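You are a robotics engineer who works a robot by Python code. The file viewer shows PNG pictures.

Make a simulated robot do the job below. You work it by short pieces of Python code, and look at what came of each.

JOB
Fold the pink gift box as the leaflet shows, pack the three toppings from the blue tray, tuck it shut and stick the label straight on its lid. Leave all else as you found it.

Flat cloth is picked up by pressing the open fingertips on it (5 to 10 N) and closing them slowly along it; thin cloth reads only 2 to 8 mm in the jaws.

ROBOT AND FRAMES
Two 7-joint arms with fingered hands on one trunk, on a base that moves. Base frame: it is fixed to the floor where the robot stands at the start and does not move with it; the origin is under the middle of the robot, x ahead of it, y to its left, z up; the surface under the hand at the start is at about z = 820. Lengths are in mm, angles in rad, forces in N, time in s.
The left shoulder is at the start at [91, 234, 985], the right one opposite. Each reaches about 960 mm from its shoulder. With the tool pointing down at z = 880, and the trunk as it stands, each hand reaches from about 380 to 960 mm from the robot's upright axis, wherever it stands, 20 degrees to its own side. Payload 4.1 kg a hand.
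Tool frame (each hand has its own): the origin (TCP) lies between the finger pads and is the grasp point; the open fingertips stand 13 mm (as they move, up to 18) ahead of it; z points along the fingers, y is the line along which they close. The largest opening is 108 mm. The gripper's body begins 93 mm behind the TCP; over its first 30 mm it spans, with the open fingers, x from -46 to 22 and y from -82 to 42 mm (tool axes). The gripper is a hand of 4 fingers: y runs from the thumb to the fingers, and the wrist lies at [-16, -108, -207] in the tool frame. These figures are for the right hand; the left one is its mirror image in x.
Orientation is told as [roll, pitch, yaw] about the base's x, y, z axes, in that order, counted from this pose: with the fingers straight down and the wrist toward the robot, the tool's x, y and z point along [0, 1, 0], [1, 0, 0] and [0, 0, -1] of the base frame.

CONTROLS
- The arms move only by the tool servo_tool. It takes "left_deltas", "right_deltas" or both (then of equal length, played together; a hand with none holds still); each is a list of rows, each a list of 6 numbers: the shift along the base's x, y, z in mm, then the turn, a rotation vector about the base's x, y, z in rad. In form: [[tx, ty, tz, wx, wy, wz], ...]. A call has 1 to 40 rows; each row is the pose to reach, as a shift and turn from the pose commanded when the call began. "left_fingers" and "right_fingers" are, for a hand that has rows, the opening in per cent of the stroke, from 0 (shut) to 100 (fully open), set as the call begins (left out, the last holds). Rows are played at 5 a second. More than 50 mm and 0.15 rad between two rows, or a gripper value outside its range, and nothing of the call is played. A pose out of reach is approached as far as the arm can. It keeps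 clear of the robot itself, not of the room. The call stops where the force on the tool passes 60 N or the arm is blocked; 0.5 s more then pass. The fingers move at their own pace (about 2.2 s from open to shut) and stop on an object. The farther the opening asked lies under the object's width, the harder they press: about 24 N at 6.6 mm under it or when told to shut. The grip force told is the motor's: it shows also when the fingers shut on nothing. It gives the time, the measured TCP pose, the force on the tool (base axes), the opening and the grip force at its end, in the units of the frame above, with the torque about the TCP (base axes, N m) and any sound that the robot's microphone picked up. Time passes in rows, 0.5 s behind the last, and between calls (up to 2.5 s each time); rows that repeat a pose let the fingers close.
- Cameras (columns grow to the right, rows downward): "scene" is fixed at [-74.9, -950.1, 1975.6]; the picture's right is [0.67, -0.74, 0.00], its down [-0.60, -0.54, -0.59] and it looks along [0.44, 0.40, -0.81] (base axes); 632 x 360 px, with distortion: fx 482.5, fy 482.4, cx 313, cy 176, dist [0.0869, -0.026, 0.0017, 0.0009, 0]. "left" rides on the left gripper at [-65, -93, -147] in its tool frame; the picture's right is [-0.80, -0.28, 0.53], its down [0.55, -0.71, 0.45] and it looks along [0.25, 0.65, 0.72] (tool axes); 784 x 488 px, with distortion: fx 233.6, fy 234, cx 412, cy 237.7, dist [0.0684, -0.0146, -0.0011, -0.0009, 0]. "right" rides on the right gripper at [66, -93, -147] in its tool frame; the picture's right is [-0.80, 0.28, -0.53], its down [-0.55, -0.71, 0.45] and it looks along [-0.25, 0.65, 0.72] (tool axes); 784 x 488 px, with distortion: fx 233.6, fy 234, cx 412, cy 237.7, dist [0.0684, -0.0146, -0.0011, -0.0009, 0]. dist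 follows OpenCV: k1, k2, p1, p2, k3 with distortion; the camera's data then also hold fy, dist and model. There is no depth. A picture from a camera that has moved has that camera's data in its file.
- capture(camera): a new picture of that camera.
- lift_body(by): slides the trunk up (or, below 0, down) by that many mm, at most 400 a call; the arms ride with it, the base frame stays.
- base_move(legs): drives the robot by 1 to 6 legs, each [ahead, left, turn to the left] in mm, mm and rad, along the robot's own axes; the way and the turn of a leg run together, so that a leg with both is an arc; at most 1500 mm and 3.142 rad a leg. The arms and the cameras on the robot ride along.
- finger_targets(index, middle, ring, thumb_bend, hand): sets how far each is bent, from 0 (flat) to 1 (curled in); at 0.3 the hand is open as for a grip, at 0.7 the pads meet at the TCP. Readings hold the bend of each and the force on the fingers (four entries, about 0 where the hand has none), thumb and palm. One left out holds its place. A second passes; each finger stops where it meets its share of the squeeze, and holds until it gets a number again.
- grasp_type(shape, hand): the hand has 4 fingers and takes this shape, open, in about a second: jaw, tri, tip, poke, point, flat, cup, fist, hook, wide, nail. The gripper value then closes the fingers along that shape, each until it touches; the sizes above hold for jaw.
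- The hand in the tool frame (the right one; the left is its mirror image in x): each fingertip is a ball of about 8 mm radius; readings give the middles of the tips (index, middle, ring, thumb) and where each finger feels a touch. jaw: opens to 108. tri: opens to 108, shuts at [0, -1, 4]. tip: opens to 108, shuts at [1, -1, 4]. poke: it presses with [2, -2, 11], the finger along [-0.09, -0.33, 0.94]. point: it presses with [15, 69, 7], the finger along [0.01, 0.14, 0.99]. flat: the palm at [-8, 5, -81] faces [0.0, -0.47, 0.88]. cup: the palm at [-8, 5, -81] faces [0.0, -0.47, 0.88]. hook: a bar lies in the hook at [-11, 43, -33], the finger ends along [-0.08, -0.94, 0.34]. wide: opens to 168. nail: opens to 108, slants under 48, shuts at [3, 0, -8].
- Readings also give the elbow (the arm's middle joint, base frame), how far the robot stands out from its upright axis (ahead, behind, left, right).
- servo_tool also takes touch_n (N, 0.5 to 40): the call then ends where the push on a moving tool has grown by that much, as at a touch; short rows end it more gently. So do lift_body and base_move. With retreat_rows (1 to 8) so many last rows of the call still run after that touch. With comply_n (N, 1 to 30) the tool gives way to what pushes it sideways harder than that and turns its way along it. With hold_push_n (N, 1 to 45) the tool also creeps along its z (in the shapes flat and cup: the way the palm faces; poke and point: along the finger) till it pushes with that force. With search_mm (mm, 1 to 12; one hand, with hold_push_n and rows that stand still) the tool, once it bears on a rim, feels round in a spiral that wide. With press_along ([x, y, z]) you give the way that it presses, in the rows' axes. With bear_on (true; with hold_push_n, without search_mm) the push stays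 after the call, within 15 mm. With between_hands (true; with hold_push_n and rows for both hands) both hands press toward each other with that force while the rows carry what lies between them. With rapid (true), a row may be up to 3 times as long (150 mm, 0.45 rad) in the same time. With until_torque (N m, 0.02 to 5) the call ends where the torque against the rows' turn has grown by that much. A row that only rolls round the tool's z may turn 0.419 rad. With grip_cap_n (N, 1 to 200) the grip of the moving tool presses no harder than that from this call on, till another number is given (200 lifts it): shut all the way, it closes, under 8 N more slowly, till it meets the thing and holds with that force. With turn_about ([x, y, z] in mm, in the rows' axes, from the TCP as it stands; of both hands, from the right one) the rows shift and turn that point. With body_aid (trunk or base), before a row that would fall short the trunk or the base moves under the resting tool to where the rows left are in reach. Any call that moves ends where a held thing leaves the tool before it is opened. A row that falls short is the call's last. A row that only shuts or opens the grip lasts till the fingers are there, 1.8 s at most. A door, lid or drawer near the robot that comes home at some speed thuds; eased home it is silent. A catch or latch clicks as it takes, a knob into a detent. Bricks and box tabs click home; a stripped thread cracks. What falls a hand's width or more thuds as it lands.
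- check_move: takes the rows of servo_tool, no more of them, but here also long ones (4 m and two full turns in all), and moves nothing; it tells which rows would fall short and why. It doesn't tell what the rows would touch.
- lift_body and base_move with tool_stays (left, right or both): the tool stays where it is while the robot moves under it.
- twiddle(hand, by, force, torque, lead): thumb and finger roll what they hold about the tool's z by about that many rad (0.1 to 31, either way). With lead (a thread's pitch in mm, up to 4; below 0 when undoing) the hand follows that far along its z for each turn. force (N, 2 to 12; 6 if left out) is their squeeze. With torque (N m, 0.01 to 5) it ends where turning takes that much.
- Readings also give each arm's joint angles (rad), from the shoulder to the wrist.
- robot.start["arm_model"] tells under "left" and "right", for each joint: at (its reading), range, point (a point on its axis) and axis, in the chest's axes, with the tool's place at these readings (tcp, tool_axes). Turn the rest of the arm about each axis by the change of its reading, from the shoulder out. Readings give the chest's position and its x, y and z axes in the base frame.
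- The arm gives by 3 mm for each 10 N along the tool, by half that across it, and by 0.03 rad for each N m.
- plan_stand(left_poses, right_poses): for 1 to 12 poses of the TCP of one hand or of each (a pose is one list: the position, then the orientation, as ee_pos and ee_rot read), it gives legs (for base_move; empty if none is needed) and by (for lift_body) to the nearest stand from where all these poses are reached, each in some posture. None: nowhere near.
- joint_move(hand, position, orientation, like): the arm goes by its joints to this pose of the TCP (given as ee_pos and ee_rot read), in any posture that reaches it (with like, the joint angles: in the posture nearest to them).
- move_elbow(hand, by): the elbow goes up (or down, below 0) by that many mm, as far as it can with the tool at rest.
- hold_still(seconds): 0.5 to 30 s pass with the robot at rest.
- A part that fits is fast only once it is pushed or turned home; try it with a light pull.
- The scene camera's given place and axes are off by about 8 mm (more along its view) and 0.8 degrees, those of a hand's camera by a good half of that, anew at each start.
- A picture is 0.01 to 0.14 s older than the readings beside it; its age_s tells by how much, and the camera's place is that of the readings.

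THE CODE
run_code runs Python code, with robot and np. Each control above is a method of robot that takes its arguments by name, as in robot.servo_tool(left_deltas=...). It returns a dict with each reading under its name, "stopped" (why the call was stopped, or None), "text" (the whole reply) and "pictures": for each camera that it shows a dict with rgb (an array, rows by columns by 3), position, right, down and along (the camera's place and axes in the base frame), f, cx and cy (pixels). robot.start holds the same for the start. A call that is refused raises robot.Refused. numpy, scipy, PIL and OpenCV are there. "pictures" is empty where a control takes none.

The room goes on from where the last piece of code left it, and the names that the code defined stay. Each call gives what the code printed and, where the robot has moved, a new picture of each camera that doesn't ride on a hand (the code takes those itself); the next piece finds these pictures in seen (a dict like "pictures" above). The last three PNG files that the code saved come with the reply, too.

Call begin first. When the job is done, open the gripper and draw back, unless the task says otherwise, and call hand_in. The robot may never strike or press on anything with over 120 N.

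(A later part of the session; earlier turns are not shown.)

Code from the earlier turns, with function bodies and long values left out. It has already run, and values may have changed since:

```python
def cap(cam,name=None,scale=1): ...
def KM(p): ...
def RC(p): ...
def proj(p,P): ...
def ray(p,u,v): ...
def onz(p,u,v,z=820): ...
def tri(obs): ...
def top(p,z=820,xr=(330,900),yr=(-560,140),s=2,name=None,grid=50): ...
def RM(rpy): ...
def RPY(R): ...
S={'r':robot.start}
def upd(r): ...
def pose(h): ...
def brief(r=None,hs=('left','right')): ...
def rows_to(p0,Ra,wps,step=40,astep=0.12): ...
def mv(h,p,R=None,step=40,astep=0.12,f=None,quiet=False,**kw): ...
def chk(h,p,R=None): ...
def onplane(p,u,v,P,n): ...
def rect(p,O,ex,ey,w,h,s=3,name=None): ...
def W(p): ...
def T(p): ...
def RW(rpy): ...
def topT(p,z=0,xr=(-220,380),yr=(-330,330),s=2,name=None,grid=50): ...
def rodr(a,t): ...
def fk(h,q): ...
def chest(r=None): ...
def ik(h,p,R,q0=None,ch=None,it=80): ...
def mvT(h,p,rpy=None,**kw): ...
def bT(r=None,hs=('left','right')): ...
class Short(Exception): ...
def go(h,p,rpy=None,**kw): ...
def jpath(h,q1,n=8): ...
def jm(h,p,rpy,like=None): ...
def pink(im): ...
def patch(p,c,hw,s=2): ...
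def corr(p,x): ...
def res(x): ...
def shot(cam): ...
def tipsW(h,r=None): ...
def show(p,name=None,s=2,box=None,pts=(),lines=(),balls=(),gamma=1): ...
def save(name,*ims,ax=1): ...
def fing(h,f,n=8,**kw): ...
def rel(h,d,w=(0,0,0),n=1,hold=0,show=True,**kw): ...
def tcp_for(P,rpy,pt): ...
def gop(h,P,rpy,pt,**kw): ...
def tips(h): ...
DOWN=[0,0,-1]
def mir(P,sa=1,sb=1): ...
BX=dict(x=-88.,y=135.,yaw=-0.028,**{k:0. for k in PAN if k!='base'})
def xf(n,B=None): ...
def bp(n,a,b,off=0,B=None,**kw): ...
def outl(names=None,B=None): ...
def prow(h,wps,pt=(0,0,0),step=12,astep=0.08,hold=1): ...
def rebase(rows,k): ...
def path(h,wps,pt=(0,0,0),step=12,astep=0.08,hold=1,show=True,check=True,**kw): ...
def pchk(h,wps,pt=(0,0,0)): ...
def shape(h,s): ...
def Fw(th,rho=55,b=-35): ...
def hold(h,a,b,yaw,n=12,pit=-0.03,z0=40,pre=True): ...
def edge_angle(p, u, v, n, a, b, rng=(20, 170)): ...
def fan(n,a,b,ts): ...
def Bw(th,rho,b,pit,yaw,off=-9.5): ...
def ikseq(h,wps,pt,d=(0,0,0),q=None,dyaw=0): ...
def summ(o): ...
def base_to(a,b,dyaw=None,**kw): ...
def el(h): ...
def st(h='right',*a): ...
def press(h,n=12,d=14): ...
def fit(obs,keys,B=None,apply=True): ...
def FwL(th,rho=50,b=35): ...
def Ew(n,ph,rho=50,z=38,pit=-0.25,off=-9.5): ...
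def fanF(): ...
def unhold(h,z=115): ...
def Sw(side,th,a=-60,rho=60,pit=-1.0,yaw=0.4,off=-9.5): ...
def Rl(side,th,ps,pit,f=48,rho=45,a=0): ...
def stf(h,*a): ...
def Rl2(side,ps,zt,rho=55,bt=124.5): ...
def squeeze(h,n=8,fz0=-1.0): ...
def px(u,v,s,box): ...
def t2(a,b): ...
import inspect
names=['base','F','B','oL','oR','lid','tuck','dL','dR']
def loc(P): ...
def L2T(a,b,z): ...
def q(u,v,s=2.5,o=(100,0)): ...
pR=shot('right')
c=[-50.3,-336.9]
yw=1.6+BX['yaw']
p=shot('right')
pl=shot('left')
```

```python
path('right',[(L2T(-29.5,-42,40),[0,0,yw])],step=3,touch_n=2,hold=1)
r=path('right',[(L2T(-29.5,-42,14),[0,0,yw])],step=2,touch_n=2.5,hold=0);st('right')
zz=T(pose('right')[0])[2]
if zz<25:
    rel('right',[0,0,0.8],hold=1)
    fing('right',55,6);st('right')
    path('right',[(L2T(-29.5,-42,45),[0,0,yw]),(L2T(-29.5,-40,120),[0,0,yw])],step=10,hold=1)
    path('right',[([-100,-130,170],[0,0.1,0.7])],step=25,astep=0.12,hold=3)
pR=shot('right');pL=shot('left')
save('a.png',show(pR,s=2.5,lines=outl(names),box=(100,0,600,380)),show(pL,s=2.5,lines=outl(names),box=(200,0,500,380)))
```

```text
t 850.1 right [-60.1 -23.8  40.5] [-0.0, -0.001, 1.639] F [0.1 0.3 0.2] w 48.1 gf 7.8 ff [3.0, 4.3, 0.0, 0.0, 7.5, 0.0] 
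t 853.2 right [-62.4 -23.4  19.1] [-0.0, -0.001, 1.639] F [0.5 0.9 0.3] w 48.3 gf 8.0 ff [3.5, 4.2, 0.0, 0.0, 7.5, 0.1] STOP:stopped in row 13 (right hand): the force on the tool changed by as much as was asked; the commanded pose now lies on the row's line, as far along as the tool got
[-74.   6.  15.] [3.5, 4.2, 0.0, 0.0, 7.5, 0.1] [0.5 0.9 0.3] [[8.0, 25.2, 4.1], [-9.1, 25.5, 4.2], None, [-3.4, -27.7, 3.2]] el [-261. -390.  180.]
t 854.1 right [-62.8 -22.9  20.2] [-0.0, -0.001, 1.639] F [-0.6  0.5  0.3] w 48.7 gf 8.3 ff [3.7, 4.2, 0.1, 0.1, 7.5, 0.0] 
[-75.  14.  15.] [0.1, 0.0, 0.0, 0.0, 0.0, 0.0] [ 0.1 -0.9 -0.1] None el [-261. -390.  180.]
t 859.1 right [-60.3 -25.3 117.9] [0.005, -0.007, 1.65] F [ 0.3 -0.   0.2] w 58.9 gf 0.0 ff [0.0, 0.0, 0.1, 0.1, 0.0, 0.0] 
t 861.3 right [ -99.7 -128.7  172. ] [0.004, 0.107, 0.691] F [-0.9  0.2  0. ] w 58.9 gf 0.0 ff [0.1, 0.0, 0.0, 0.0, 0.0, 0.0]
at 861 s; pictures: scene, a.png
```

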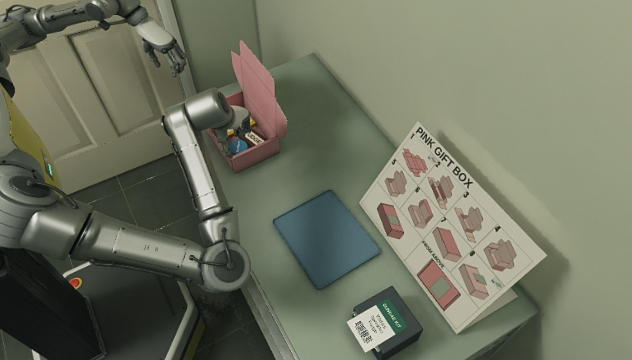

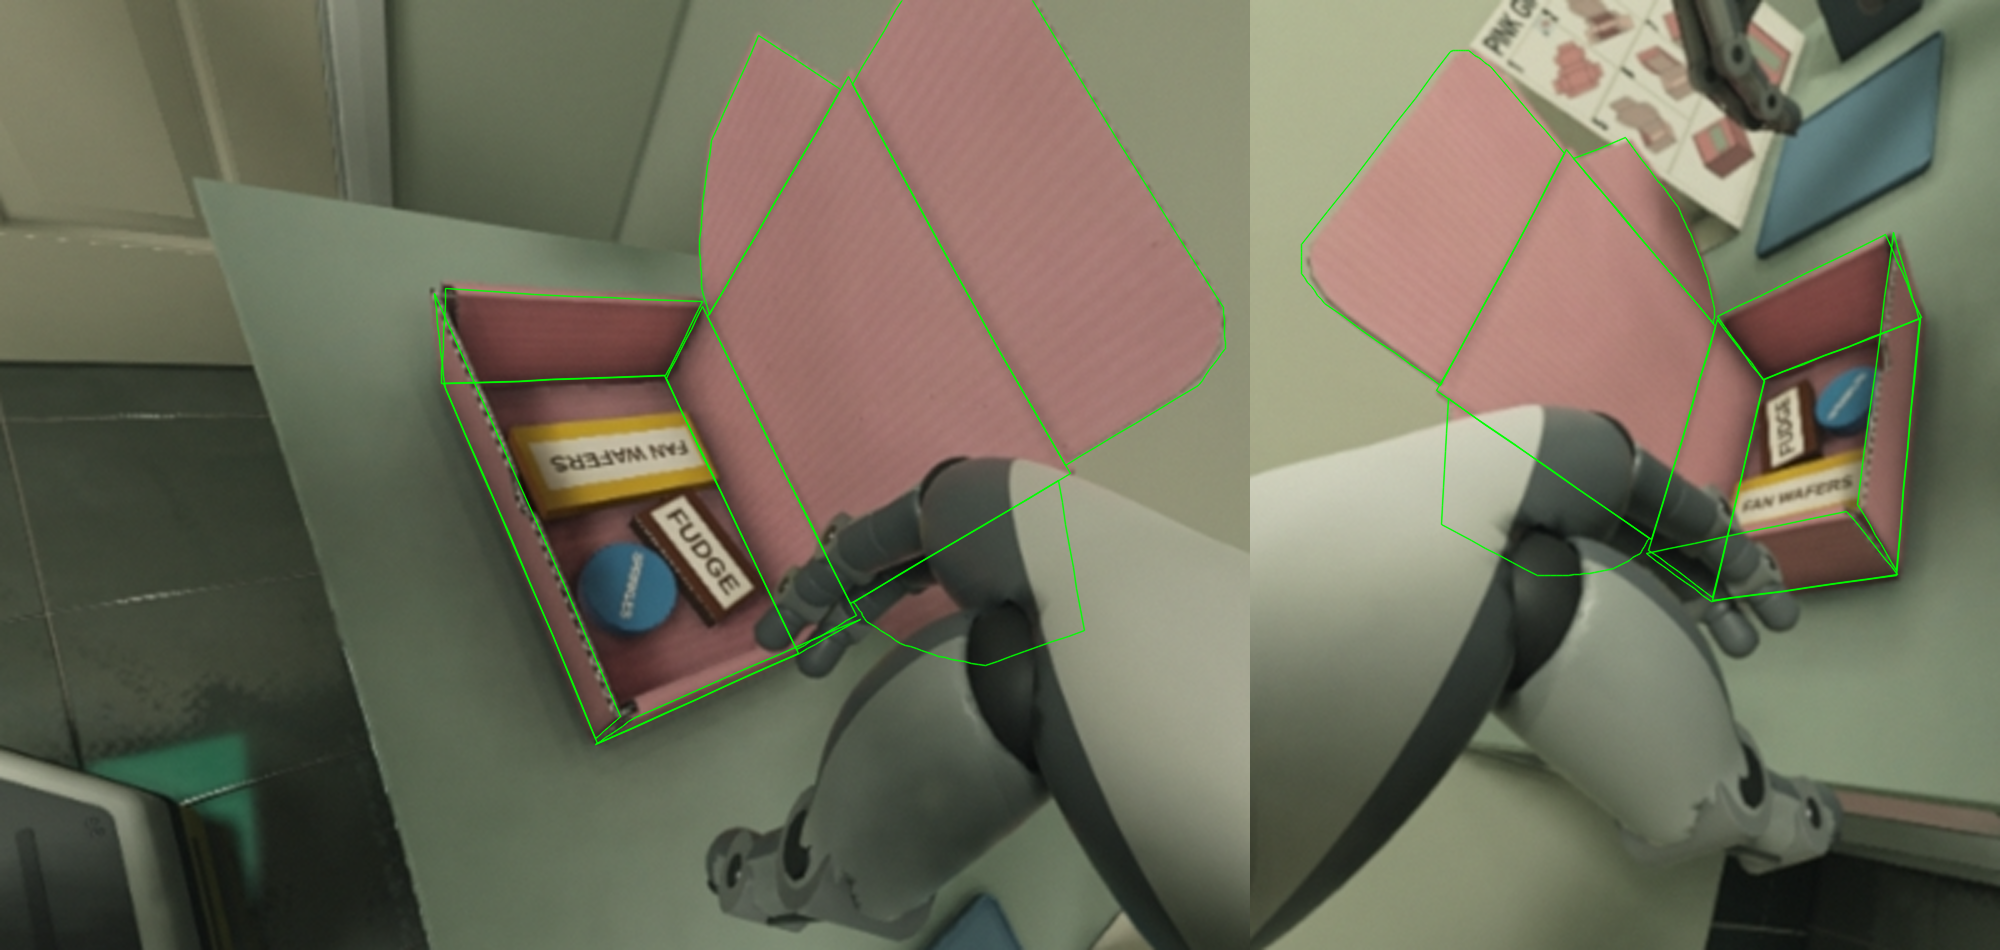

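```python
shape('right','jaw')
yw=1.571+BX['yaw']
path('right',[(L2T(-40,-112,110),[0,0,yw])],step=20,astep=0.12,f=30,hold=3)
path('right',[(L2T(-40,-112,54),[0,0,yw])],step=6,touch_n=3,hold=2);st('right')
fing('right',0,8,grip_cap_n=18);st('right')
r=rel('right',[0,0,0],n=8,hold_push_n=8,bear_on=True,press_along=DOWN);st('right')
pL=shot('left');pR=shot('right')
save('a.png',show(pR,s=2,lines=outl(names),box=(100,0,700,488)),show(pL,s=2,lines=outl(names),box=(200,0,550,488)))
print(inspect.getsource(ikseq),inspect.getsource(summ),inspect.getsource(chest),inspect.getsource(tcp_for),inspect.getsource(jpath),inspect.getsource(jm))
print(S['r']['left_joints'] if 'left_joints' in S['r'] else [k for k in S['r']])
```

```text
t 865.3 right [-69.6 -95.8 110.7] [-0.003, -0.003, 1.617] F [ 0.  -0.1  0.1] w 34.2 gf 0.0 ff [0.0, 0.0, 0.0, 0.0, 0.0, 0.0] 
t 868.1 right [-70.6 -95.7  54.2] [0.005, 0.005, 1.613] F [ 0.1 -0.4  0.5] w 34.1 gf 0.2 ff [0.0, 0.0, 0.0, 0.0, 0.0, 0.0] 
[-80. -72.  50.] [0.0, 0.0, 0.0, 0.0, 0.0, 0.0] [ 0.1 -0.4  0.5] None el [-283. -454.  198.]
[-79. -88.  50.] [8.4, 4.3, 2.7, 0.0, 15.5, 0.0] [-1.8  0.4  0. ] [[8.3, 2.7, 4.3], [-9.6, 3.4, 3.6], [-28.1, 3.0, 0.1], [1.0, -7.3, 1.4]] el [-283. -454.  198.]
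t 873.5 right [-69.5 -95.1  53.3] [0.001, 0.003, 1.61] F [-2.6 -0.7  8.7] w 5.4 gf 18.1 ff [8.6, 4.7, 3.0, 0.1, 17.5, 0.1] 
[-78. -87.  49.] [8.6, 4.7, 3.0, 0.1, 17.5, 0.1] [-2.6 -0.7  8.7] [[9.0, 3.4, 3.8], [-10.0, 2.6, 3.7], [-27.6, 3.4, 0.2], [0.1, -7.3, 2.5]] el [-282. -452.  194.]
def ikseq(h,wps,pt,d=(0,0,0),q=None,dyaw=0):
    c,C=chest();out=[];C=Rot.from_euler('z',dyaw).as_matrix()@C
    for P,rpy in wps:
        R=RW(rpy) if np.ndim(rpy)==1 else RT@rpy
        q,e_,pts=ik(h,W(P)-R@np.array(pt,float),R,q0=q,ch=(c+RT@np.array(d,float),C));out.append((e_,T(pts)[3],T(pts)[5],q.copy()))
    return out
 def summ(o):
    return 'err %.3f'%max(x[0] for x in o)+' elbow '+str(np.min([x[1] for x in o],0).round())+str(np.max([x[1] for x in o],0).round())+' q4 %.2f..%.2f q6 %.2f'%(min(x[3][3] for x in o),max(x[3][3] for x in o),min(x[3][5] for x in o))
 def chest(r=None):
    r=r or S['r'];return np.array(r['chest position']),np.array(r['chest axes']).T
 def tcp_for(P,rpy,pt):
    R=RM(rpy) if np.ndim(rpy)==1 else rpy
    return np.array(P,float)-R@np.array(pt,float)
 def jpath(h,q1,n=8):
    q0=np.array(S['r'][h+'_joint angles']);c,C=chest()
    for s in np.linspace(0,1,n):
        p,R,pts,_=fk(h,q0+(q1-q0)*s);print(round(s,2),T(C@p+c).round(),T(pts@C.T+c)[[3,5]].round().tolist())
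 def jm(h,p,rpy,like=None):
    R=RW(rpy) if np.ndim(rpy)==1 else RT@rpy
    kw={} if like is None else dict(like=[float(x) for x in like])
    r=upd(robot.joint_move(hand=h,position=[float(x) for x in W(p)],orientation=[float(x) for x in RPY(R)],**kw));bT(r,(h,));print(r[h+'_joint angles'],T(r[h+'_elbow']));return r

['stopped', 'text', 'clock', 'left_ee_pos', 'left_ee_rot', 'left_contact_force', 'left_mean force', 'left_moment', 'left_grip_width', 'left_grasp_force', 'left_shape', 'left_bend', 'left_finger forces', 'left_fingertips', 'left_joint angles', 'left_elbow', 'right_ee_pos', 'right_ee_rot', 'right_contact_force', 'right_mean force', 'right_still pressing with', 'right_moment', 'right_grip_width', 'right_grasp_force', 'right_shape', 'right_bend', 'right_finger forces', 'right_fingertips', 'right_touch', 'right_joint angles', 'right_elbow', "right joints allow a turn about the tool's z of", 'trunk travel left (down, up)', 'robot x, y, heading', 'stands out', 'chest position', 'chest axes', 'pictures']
at 874 s; pictures: scene, a.png
```

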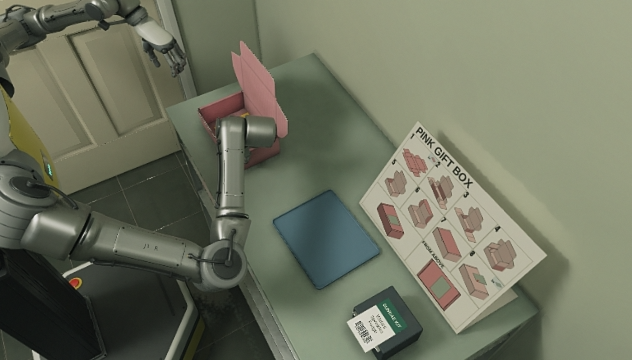

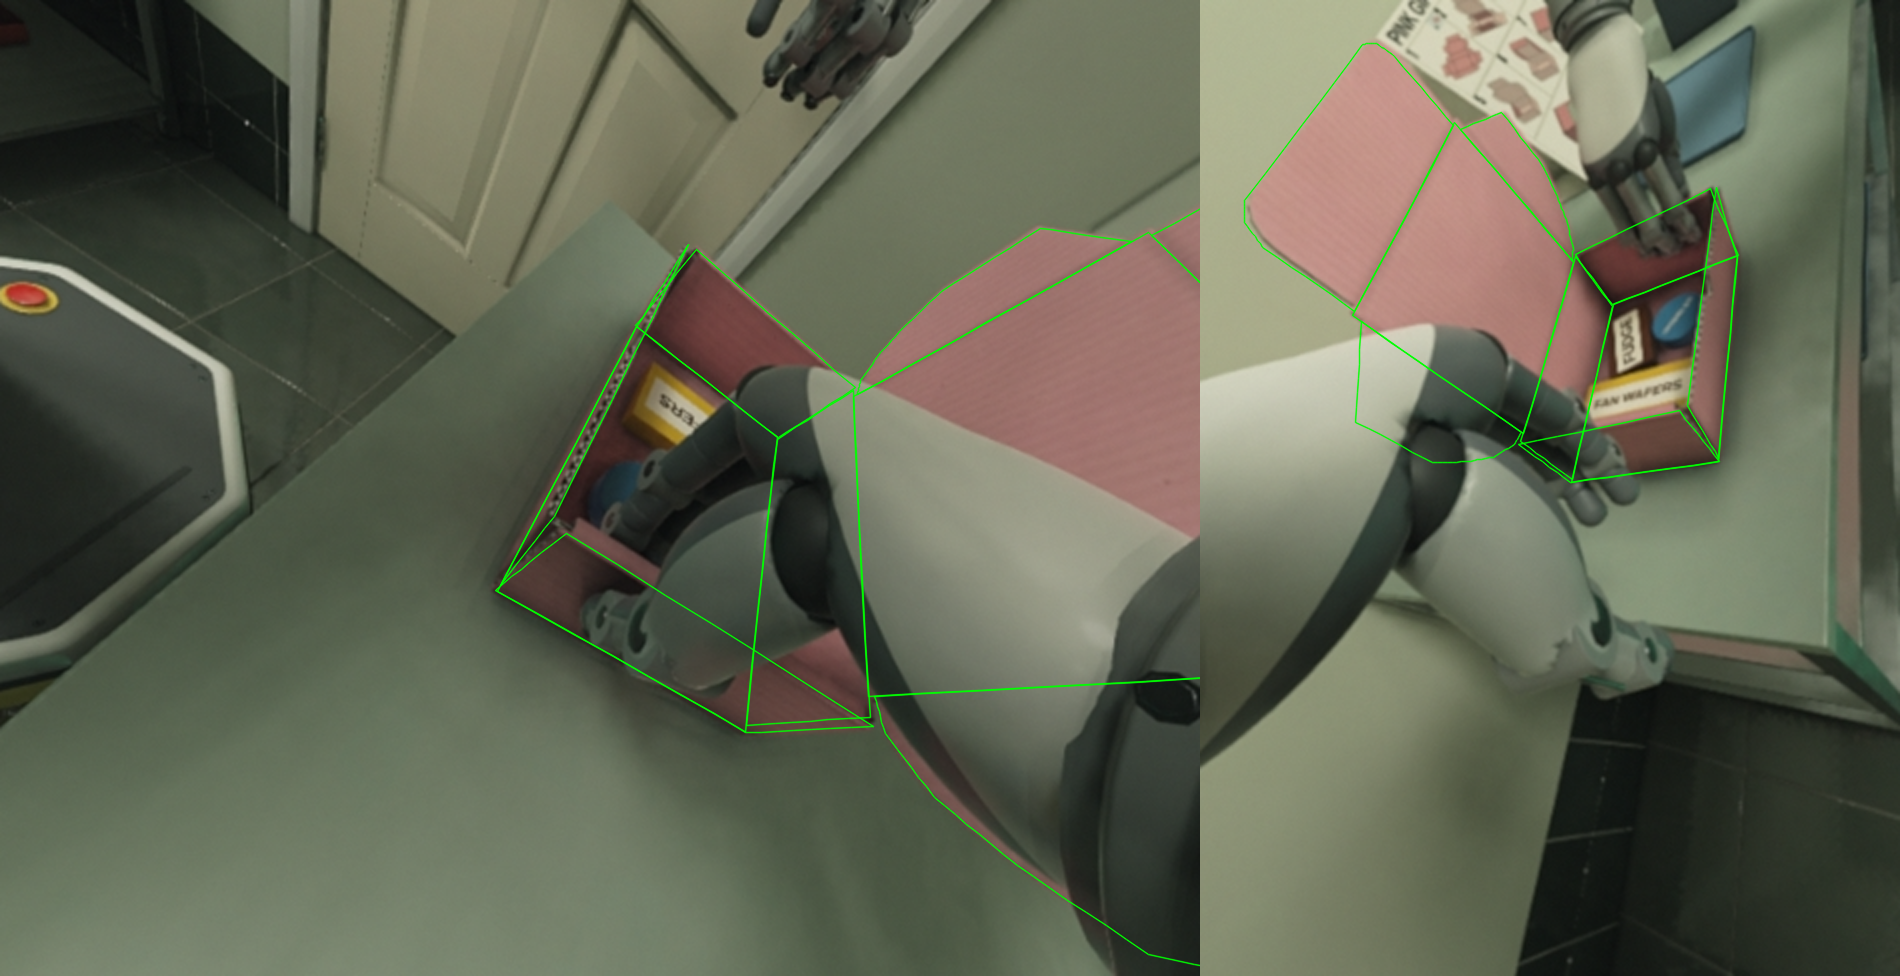

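```python
TK=[(0,-4,-0.05),(10,-8,-0.25),(20,-12,-0.4),(35,-14,-0.55),(50,-14,-0.7),(70,-14,-0.85),(90,-14,-1.0),(100,-14,-1.05),(118,-14,-1.05),(135,-14,-1.0)]
def tkw(seq,b=20,r=50,off=0): return [(bp('tuck',288.5+r,b,off,tuck=t,lid=l),[0,p,BX['yaw']]) for t,l,p in seq]
wps=tkw(TK)
print(np.round([w[0] for w in wps]))
pre=[([-60,150,260],[0,-0.05,-0.4]),(wps[0][0]+[0,0,45],wps[0][1])]
for dz in (0,100):
    o=ikseq('left',pre+wps,(0,0,4),d=(0,0,dz));print(summ(o))
    for x in o: print(round(x[0],3),x[1].round(),x[2].round(),x[3].round(2))
pchk('left',pre+wps,(0,0,4))
print(T(chest()[0]),S['r']['trunk travel left (down, up)'])
print([ (j['range']) for j in robot.start['arm_model']['left']['joints']] if 'joints' in robot.start['arm_model']['left'] else robot.start['arm_model']['left'])
```

```text
[[ 53.  42. 266.]
 [ 58.  42. 265.]
 [ 62.  42. 262.]
 [ 56.  42. 258.]
 [ 45.  41. 252.]
 [ 33.  41. 240.]
 [ 26.  41. 224.]
 [ 24.  41. 215.]
 [ 26.  41. 200.]
 [ 31.  41. 186.]]
err 0.001 elbow [-309.  305.  177.][-197.  447.  324.] q4 1.87..2.32 q6 -1.86
0.001 [-309.  447.  263.] [-163.  211.  465.] [ 0.78  0.89 -0.43  2.32  0.96 -1.66  0.76]
0.0 [-197.  305.  324.] [-66.  53. 516.] [ 1.18  0.57 -0.72  1.87  0.7  -1.86  1.13]
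0.0 [-207.  311.  297.] [-66.  53. 471.] [ 1.11  0.57 -0.76  1.89  0.63 -1.8   1.15]
0.0 [-219.  326.  280.] [-100.   52.  442.] [ 1.05  0.6  -0.84  1.98  0.41 -1.71  1.2 ]
0.0 [-229.  336.  266.] [-120.   51.  415.] [ 1.01  0.62 -0.9   2.01  0.23 -1.63  1.24]
0.0 [-242.  346.  249.] [-147.   50.  382.] [ 0.95  0.63 -0.97  2.05  0.02 -1.58  1.29]
0.0 [-257.  354.  229.] [-174.   49.  344.] [ 0.89  0.64 -1.04  2.08 -0.21 -1.53  1.36]
0.0 [-276.  361.  208.] [-198.   48.  298.] [ 0.82  0.64 -1.11  2.06 -0.46 -1.48  1.44]
0.0 [-293.  366.  189.] [-211.   47.  247.] [ 0.76  0.64 -1.17  2.   -0.7  -1.42  1.55]
0.0 [-299.  366.  183.] [-213.   47.  226.] [ 0.74  0.64 -1.19  1.96 -0.79 -1.4   1.6 ]
0.0 [-303.  366.  178.] [-212.   47.  211.] [ 0.72  0.64 -1.2   1.93 -0.82 -1.39  1.63]
0.0 [-303.  365.  177.] [-205.   47.  209.] [ 0.72  0.63 -1.2   1.91 -0.77 -1.37  1.63]
err 0.000 elbow [-371.  288.  204.][-229.  432.  331.] q4 1.67..2.29 q6 -1.79
0.0 [-354.  432.  287.] [-163.  211.  465.] [ 0.56  0.78 -0.49  2.29  0.71 -1.55  0.64]
0.0 [-229.  288.  331.] [-66.  53. 516.] [ 0.95  0.46 -0.69  1.86  0.44 -1.79  1.03]
0.0 [-244.  293.  308.] [-66.  53. 471.] [ 0.89  0.45 -0.74  1.84  0.39 -1.71  1.04]
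0.0 [-262.  308.  290.] [-100.   52.  442.] [ 0.82  0.48 -0.81  1.9   0.17 -1.59  1.1 ]
0.0 [-276.  317.  277.] [-120.   51.  415.] [ 0.77  0.5  -0.87  1.91 -0.02 -1.49  1.15]
0.0 [-296.  326.  259.] [-147.   50.  382.] [ 0.71  0.51 -0.92  1.93 -0.22 -1.41  1.22]
0.0 [-319.  333.  241.] [-175.   49.  344.] [ 0.64  0.52 -0.97  1.92 -0.46 -1.33  1.31]
0.0 [-344.  339.  223.] [-198.   48.  298.] [ 0.56  0.52 -1.02  1.88 -0.71 -1.25  1.44]
0.0 [-364.  341.  210.] [-211.   47.  247.] [ 0.51  0.51 -1.05  1.78 -0.97 -1.18  1.62]
0.0 [-368.  341.  207.] [-213.   47.  226.] [ 0.49  0.51 -1.06  1.73 -1.06 -1.17  1.69]
0.0 [-371.  339.  205.] [-212.   47.  211.] [ 0.49  0.51 -1.07  1.69 -1.09 -1.15  1.74]
0.0 [-370.  336.  204.] [-205.   47.  209.] [ 0.49  0.5  -1.07  1.67 -1.04 -1.14  1.72]
every row is in reach
left fingertips at the last pose, as now bent (base frame): [[588.0, -140.0, 1034.0], [594.0, -122.0, 1035.0], [595.0, -105.0, 1037.0], [555.0, -119.0, 976.0]]
[-636.99  -47.61  401.8 ] [-727.0, 213.0]
{'at': [1.3652, 0.82572, -0.6257, 2.15688, 1.17496, -2.01498, 1.33413], 'range': [[-1.15192, 2.96706], [-0.40143, 2.56563], [-2.56563, 2.56563], [0.03491, 2.51327], [-2.86234, 2.86234], [-2.00713, 2.00713], [-3.00197, 3.00197]], 'point': [[66.4, 166.6, 0.4], [87.6, 235.1, 16.9], [184.9, 296.2, 14.9], [426.1, 416.5, 27.6], [446.4, 325.6, 86.5], [476.0, 144.0, 230.7], [509.4, 144.0, 187.0]], 'axis': [[0.0011, -0.9556, -0.2946], [0.2006, -0.2884, 0.9363], [-0.8468, -0.5316, 0.0178], [0.2817, -0.4766, -0.8327], [0.0925, 0.8773, -0.4709], [-0.7725, -0.2351, -0.5898], [-0.607, 0.0007, 0.7947]], 'slides': [False, False, False, False, False, False, False], 'tcp': [585.6, 127.6, 24.4], 'tool_axes': [[0.0, 1.0, -0.0009], [1.0, 0.0, 0.0065], [0.0065, -0.0009, -1.0]]}
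at 874 s; pictures: scene
```

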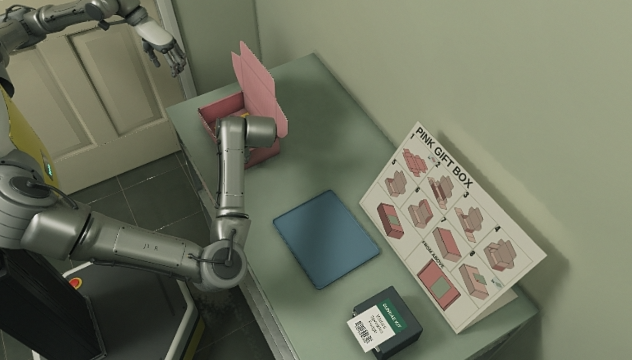

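```python
path('left',[([-90,170,260],[0,-0.05,-0.45]),(wps[0][0]+[-25,0,50],wps[0][1]),(wps[0][0]+[0,0,45],wps[0][1])],pt=(0,0,4),step=30,astep=0.12,f=40,hold=3)
path('left',[wps[0]],pt=(0,0,4),step=5,touch_n=2,hold=2);st('left')
pL=shot('left');pR=shot('right')
save('a.png',show(pL,s=2,lines=outl(names),box=(200,100,650,488),balls=list(tipsW('left'))),show(pR,s=2,lines=outl(names),box=(300,0,784,388)))
```

```text
t 877.4 left [ 53.6  41.5 314.7] [0.002, -0.05, 0.043] F [-0.2  0.5  0.5] w 42.6 gf 0.1 ff [0.0, 0.1, 0.0, 0.0, 0.1, 0.1] 
t 880.3 left [ 51.7  41.2 268.3] [0.002, -0.05, 0.043] F [ 0.9 -0.5  0.5] w 42.6 gf 0.1 ff [0.0, 0.0, 0.0, 0.1, 0.1, 0.0] 
[ 81.  34. 266.] [0.0, 0.0, 0.0, 0.1, 0.1, 0.0] [ 0.9 -0.5  0.5] None el [-205.  344.  346.]
at 880 s; pictures: scene, a.png
```

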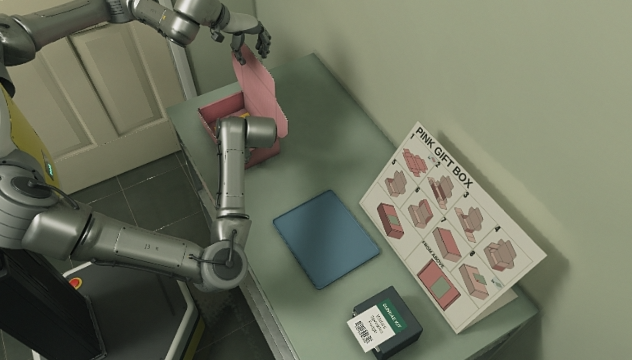

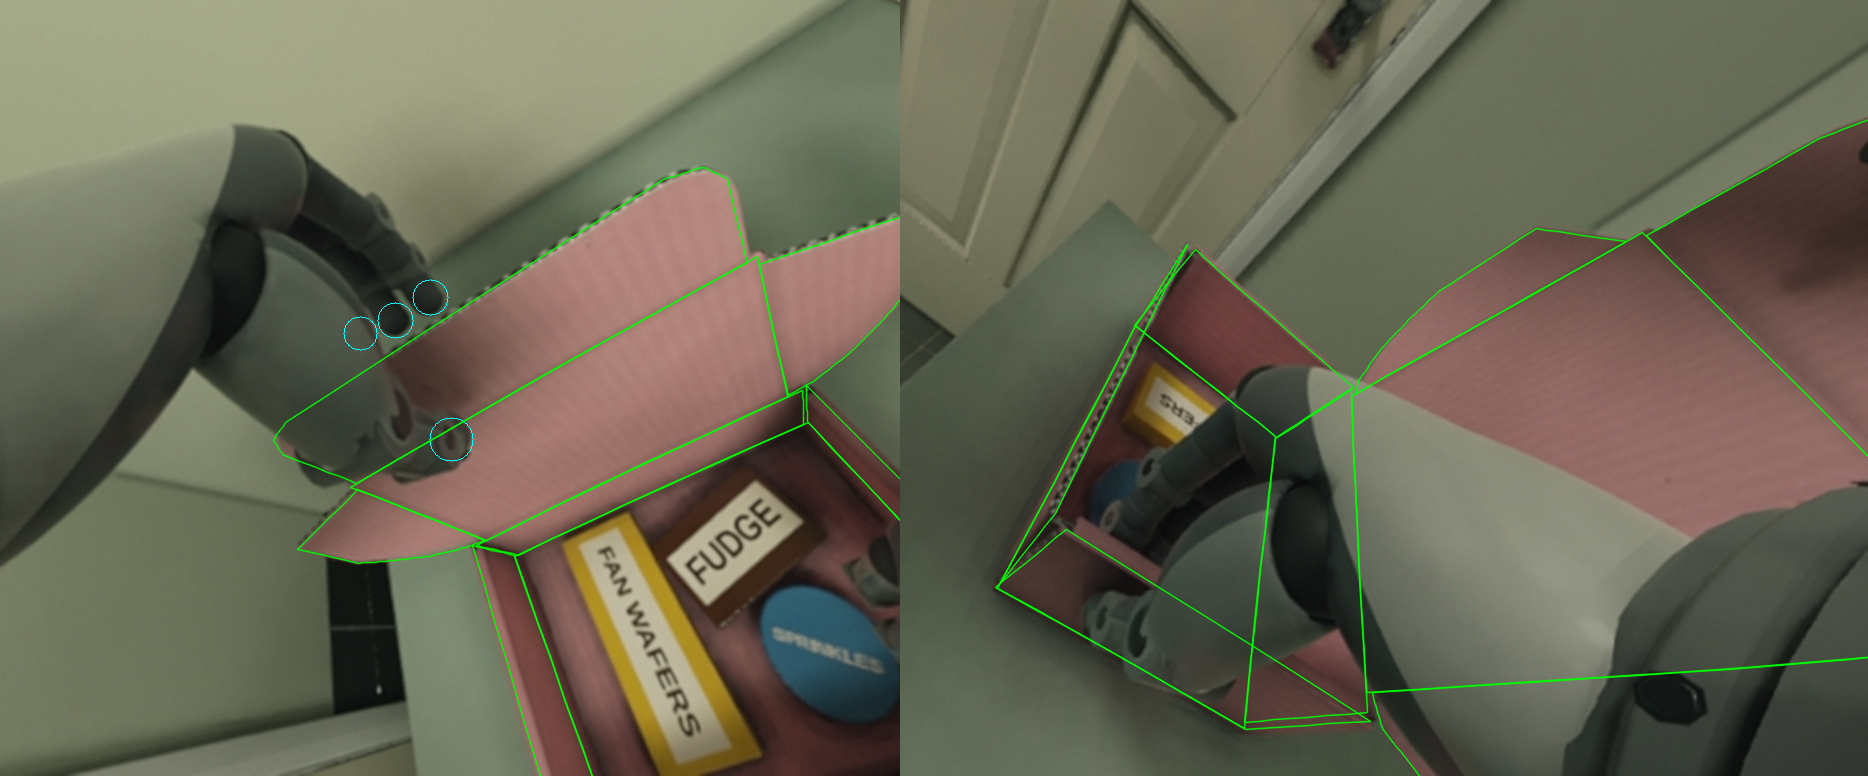

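```python
fing('left',0,8,grip_cap_n=20);st('left')
for k in (1,2,3):
    path('left',[wps[k]],pt=(0,0,4),step=3,astep=0.04,hold=1,show=False);st('left',TK[k])
    if np.linalg.norm(S['r']['left_contact_force'])>14: break
B1=dict(BX,tuck=TK[k][0],lid=TK[k][1])
pL=shot('left');pR=shot('right')
save('a.png',show(pL,s=2,lines=outl(names,B1),box=(200,100,650,488),balls=list(tipsW('left'))),show(pR,s=2,lines=outl(names,B1),box=(300,0,784,388)))
```

```text
[ 57.  34. 264.] [9.1, 3.8, 4.3, 0.0, 17.3, 0.0] [-0.1 -0.6 -0.5] [[-5.3, 0.4, 4.3], [9.9, 1.4, 3.1], [27.0, 1.5, 0.4], [-1.3, -2.0, 2.8]] el [-205.  344.  346.]
(10, -8, -0.25) [ 65.  33. 267.] [9.8, 4.2, 5.1, 0.0, 19.8, 0.0] [-0.3  0.  -1.1] [[-9.4, 1.1, 2.4], [8.1, 0.7, 2.6], [26.6, 1.8, -1.8], [-1.5, -3.3, 4.1]] el [-214.  354.  332.]
(20, -12, -0.4) [ 67.  34. 264.] [11.3, 4.3, 6.0, 0.0, 22.7, 0.0] [-0.4 -0.2  1.7] [[-8.8, 1.4, 1.7], [8.9, 2.3, 1.4], [27.2, 2.5, -0.6], [-0.7, -2.6, 5.2]] el [-221.  362.  316.]
(35, -14, -0.55) [ 62.  34. 265.] [12.7, 4.6, 6.8, 0.0, 23.9, 0.1] [-0.8  2.8  7.2] [[-9.4, 2.3, 0.6], [9.6, 2.0, 1.7], [27.2, 3.7, -1.9], [-1.2, -3.5, 4.9]] el [-228.  365.  300.]
at 889 s; pictures: scene, a.png
```

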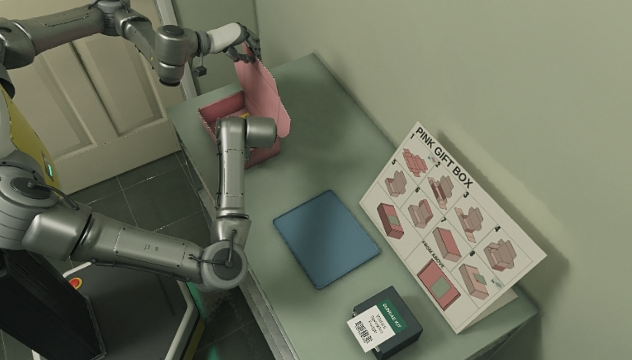

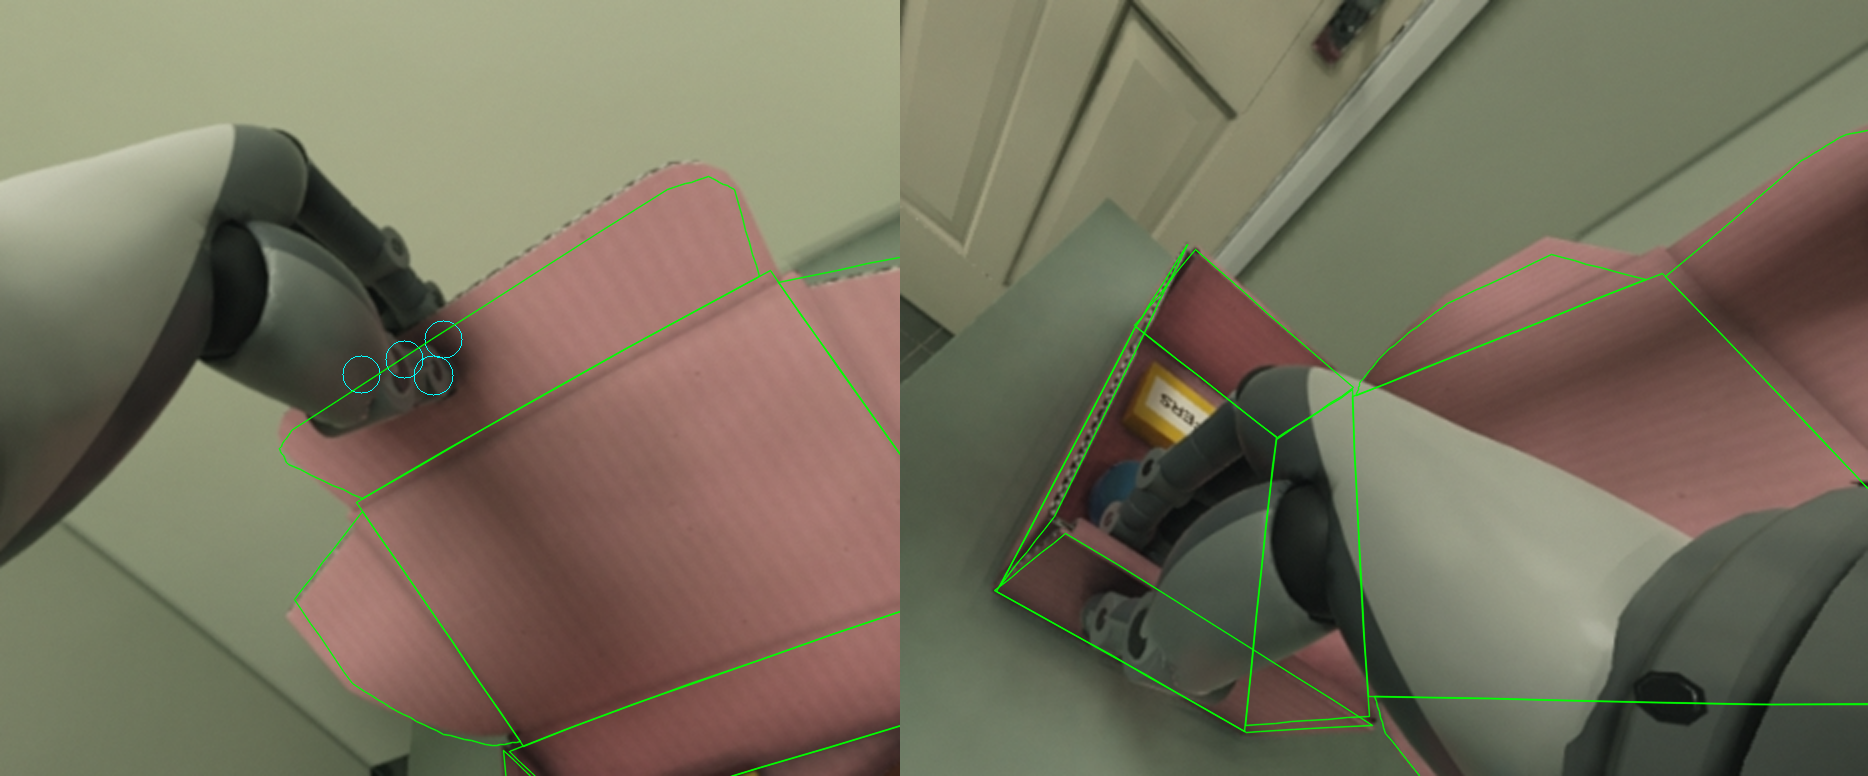

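```python
def ob(p,n,a,b,u,v,s=2,o=(0,0)): return (p,s,n,a,b,u+o[0]*s,v+o[1]*s)
fit([ob(pR,'lid',288.5,104,765,246,2,(300,0)),ob(pR,'dL',261,166,647,237,2,(300,0)),ob(pL,'tuck',354,-82,680,160,2,(200,100)),ob(pL,'lid',288.5,-104,795,272,2,(200,100)),ob(pL,'dL',261,166,287,613,2,(200,100))],['lid','tuck'],apply=False)
w_=tkw([(42,-16,-0.68)])
path('left',w_,pt=(0,0,4),step=2,astep=0.03,hold=2,show=True);st('left')
pL=shot('left');pR=shot('right');B1=dict(BX,tuck=42,lid=-16)
save('a.png',show(pL,s=2,lines=outl(names,B1),box=(200,100,650,488),balls=list(tipsW('left'))),show(pR,s=2,lines=outl(names,B1),box=(300,0,784,388)))
```

```text
{'lid': -8.439, 'tuck': 22.161} res [-5.3  1.8 -1.4  1.2 -6.   9.3 -1.5  2.9 -1.5  3.4]
t 891.0 left [ 54.1  41.6 259.2] [0.003, -0.687, 0.05] F [ 0.4  4.3 13.8] w 0.0 gf 20.0 ff [10.7, 6.0, 6.8, 0.0, 18.9, 0.1] 
[ 63.  34. 260.] [10.7, 6.0, 6.8, 0.0, 18.9, 0.1] [ 0.4  4.3 13.8] [[-8.5, 2.2, 3.6], [9.9, 3.1, 3.3], [27.2, 3.7, -0.9], [-0.5, -1.1, 3.5]] el [-235.  368.  287.]
at 891 s; pictures: scene, a.png
```

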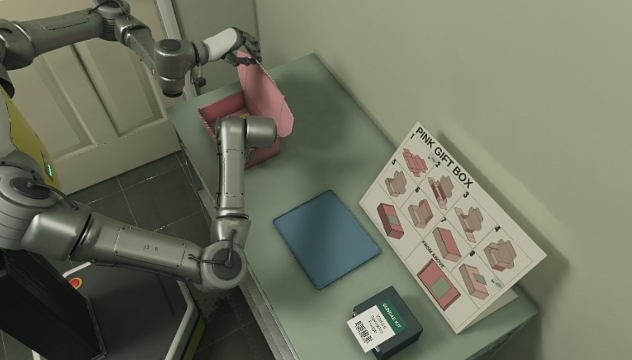

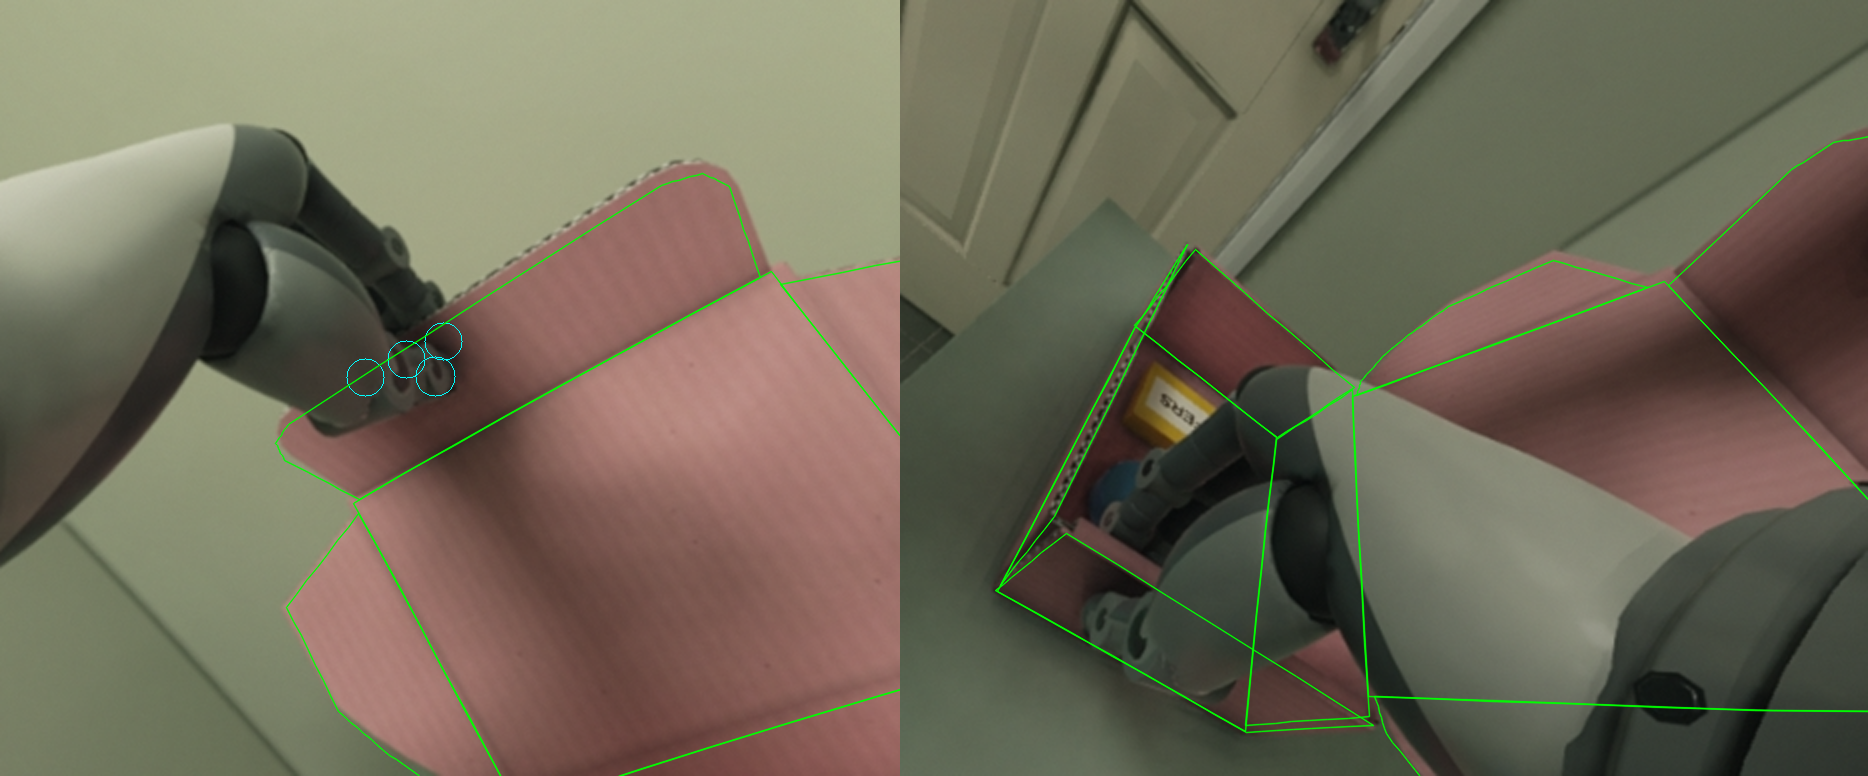

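```python
for s_ in [(55,-12,-0.8),(70,-10,-0.95),(86,-10,-1.05),(102,-10,-1.15)]:
    path('left',tkw([s_]),pt=(0,0,4),step=3,astep=0.04,hold=1,show=False);st('left',s_)
    if np.linalg.norm(S['r']['left_contact_force'])>18: break
bT()
pL=shot('left');pR=shot('right');B1=dict(BX,tuck=s_[0],lid=s_[1])
save('a.png',show(pL,s=2,lines=outl(names,B1),box=(200,100,650,488),balls=list(tipsW('left'))),show(pR,s=2,lines=outl(names,B1),box=(300,0,784,388)))
```

```text
(55, -12, -0.8) [ 42.  33. 253.] [11.0, 5.5, 4.0, 0.1, 15.3, 0.0] [-0.9  3.2  8.6] [[-7.4, 0.8, 4.3], [9.8, 1.7, 2.4], [26.9, 1.5, -0.8], [-0.9, -1.3, 2.4]] el [-251.  375.  263.]
(70, -10, -0.95) [ 25.  32. 241.] [13.3, 6.1, 1.4, 0.1, 14.6, 0.0] [-1.1  4.1  7.4] [[-8.0, 1.6, 4.6], [9.6, 0.4, 4.3], [26.9, 1.2, -1.0], [-1.5, -1.9, 2.1]] el [-260.  378.  245.]
(86, -10, -1.05) [ 16.  32. 231.] [14.8, 7.3, 0.6, 0.1, 15.3, 0.0] [-1.2  3.8  7.5] [[-6.5, 1.8, 6.0], [7.8, 1.5, 7.3], [26.6, -0.3, 0.6], [-0.9, -2.8, -0.8]] el [-265.  374.  229.]
(102, -10, -1.15) [ 17.  33. 221.] [17.0, 11.0, 0.2, 0.0, 17.0, 0.0] [-1.1  0.5 10.5] [[-7.1, 1.9, 6.8], [6.7, 3.7, 10.9], None, [-1.3, -6.4, -3.8]] el [-277.  377.  219.]
t 898.8 left [ 11.3  39.3 216.3] [-0.006, -1.159, 0.047] F [-1.1  0.5 10.5] w 0.2 gf 20.0 ff [17.0, 11.0, 0.2, 0.0, 17.0, 0.0] 
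t 898.8 right [-70.8 -94.   50.8] [-0.001, 0.001, 1.608] F [ 2.1 -0.2  8.5] w 7.1 gf 17.4 ff [9.0, 3.8, 2.4, 0.0, 15.3, 0.0]
at 899 s; pictures: scene, a.png
```

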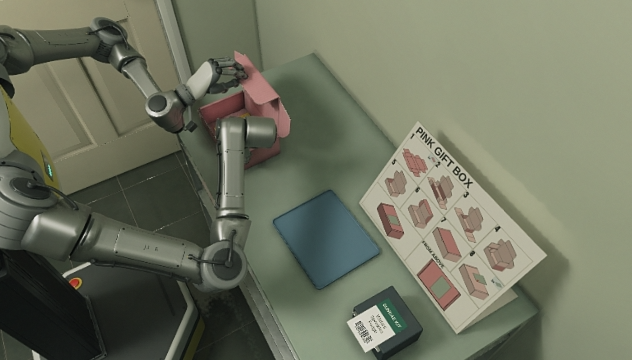

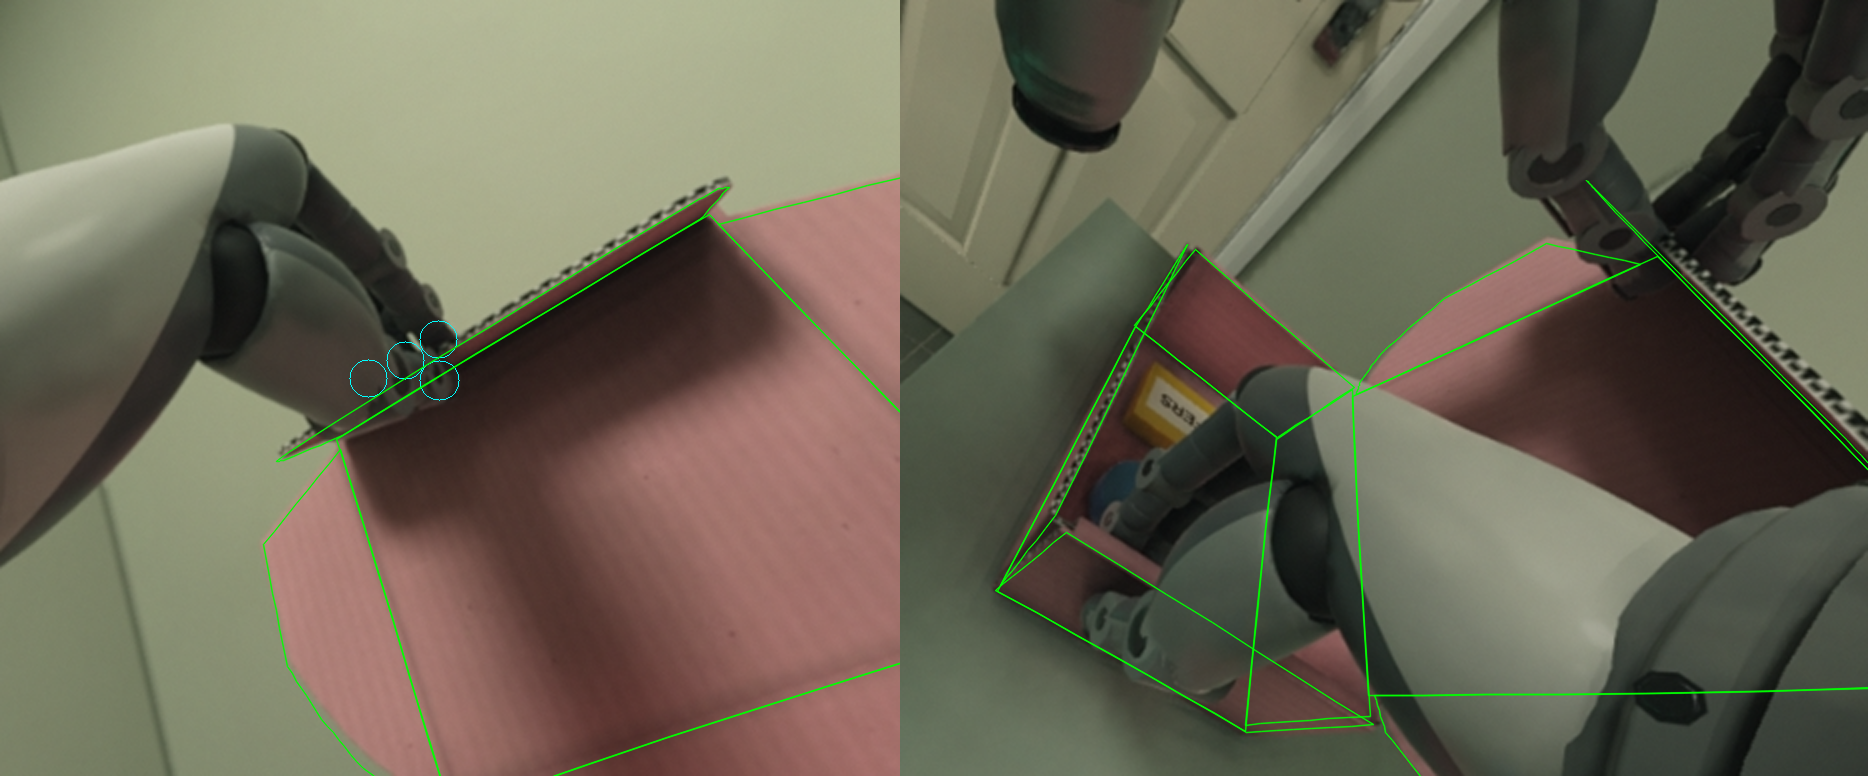

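```python
print(S['r']['left_bend'])
r=upd(robot.finger_targets(thumb_bend=0.3,hand='left'));print(r['left_bend'],r['left_fingertips']);st('left');bT(hs=('left',))
pL=shot('left');pR=shot('right')
save('a.png',show(pL,s=2,lines=outl(names,B1),box=(200,100,650,488),balls=list(tipsW('left'))),show(pR,s=2,lines=outl(names,B1),box=(300,0,784,388),balls=list(tipsW('left'))))
```

```text
[0.7, 0.7, 0.71, 0.69]
[0.67, 0.69, 0.71, 0.31] [[-7.9, 9.1, 6.5], [10.2, 9.0, 3.1], [28.1, 5.9, -1.4], [6.7, -60.4, 1.9]]
[ 20.  32. 218.] [1.8, 1.3, 0.1, 0.1, 0.0, 0.1] [-1.6 -0.1  2.5] [[-7.7, 3.9, 8.6], [7.6, 3.7, 8.9], None, None] el [-272.  374.  220.]
t 900.1 left [ 10.2  39.1 212.2] [-0.001, -1.144, 0.045] F [-1.6 -0.1  2.5] w 55.2 gf 1.1 ff [1.8, 1.3, 0.1, 0.1, 0.0, 0.1]
at 900 s; pictures: scene, a.png
```

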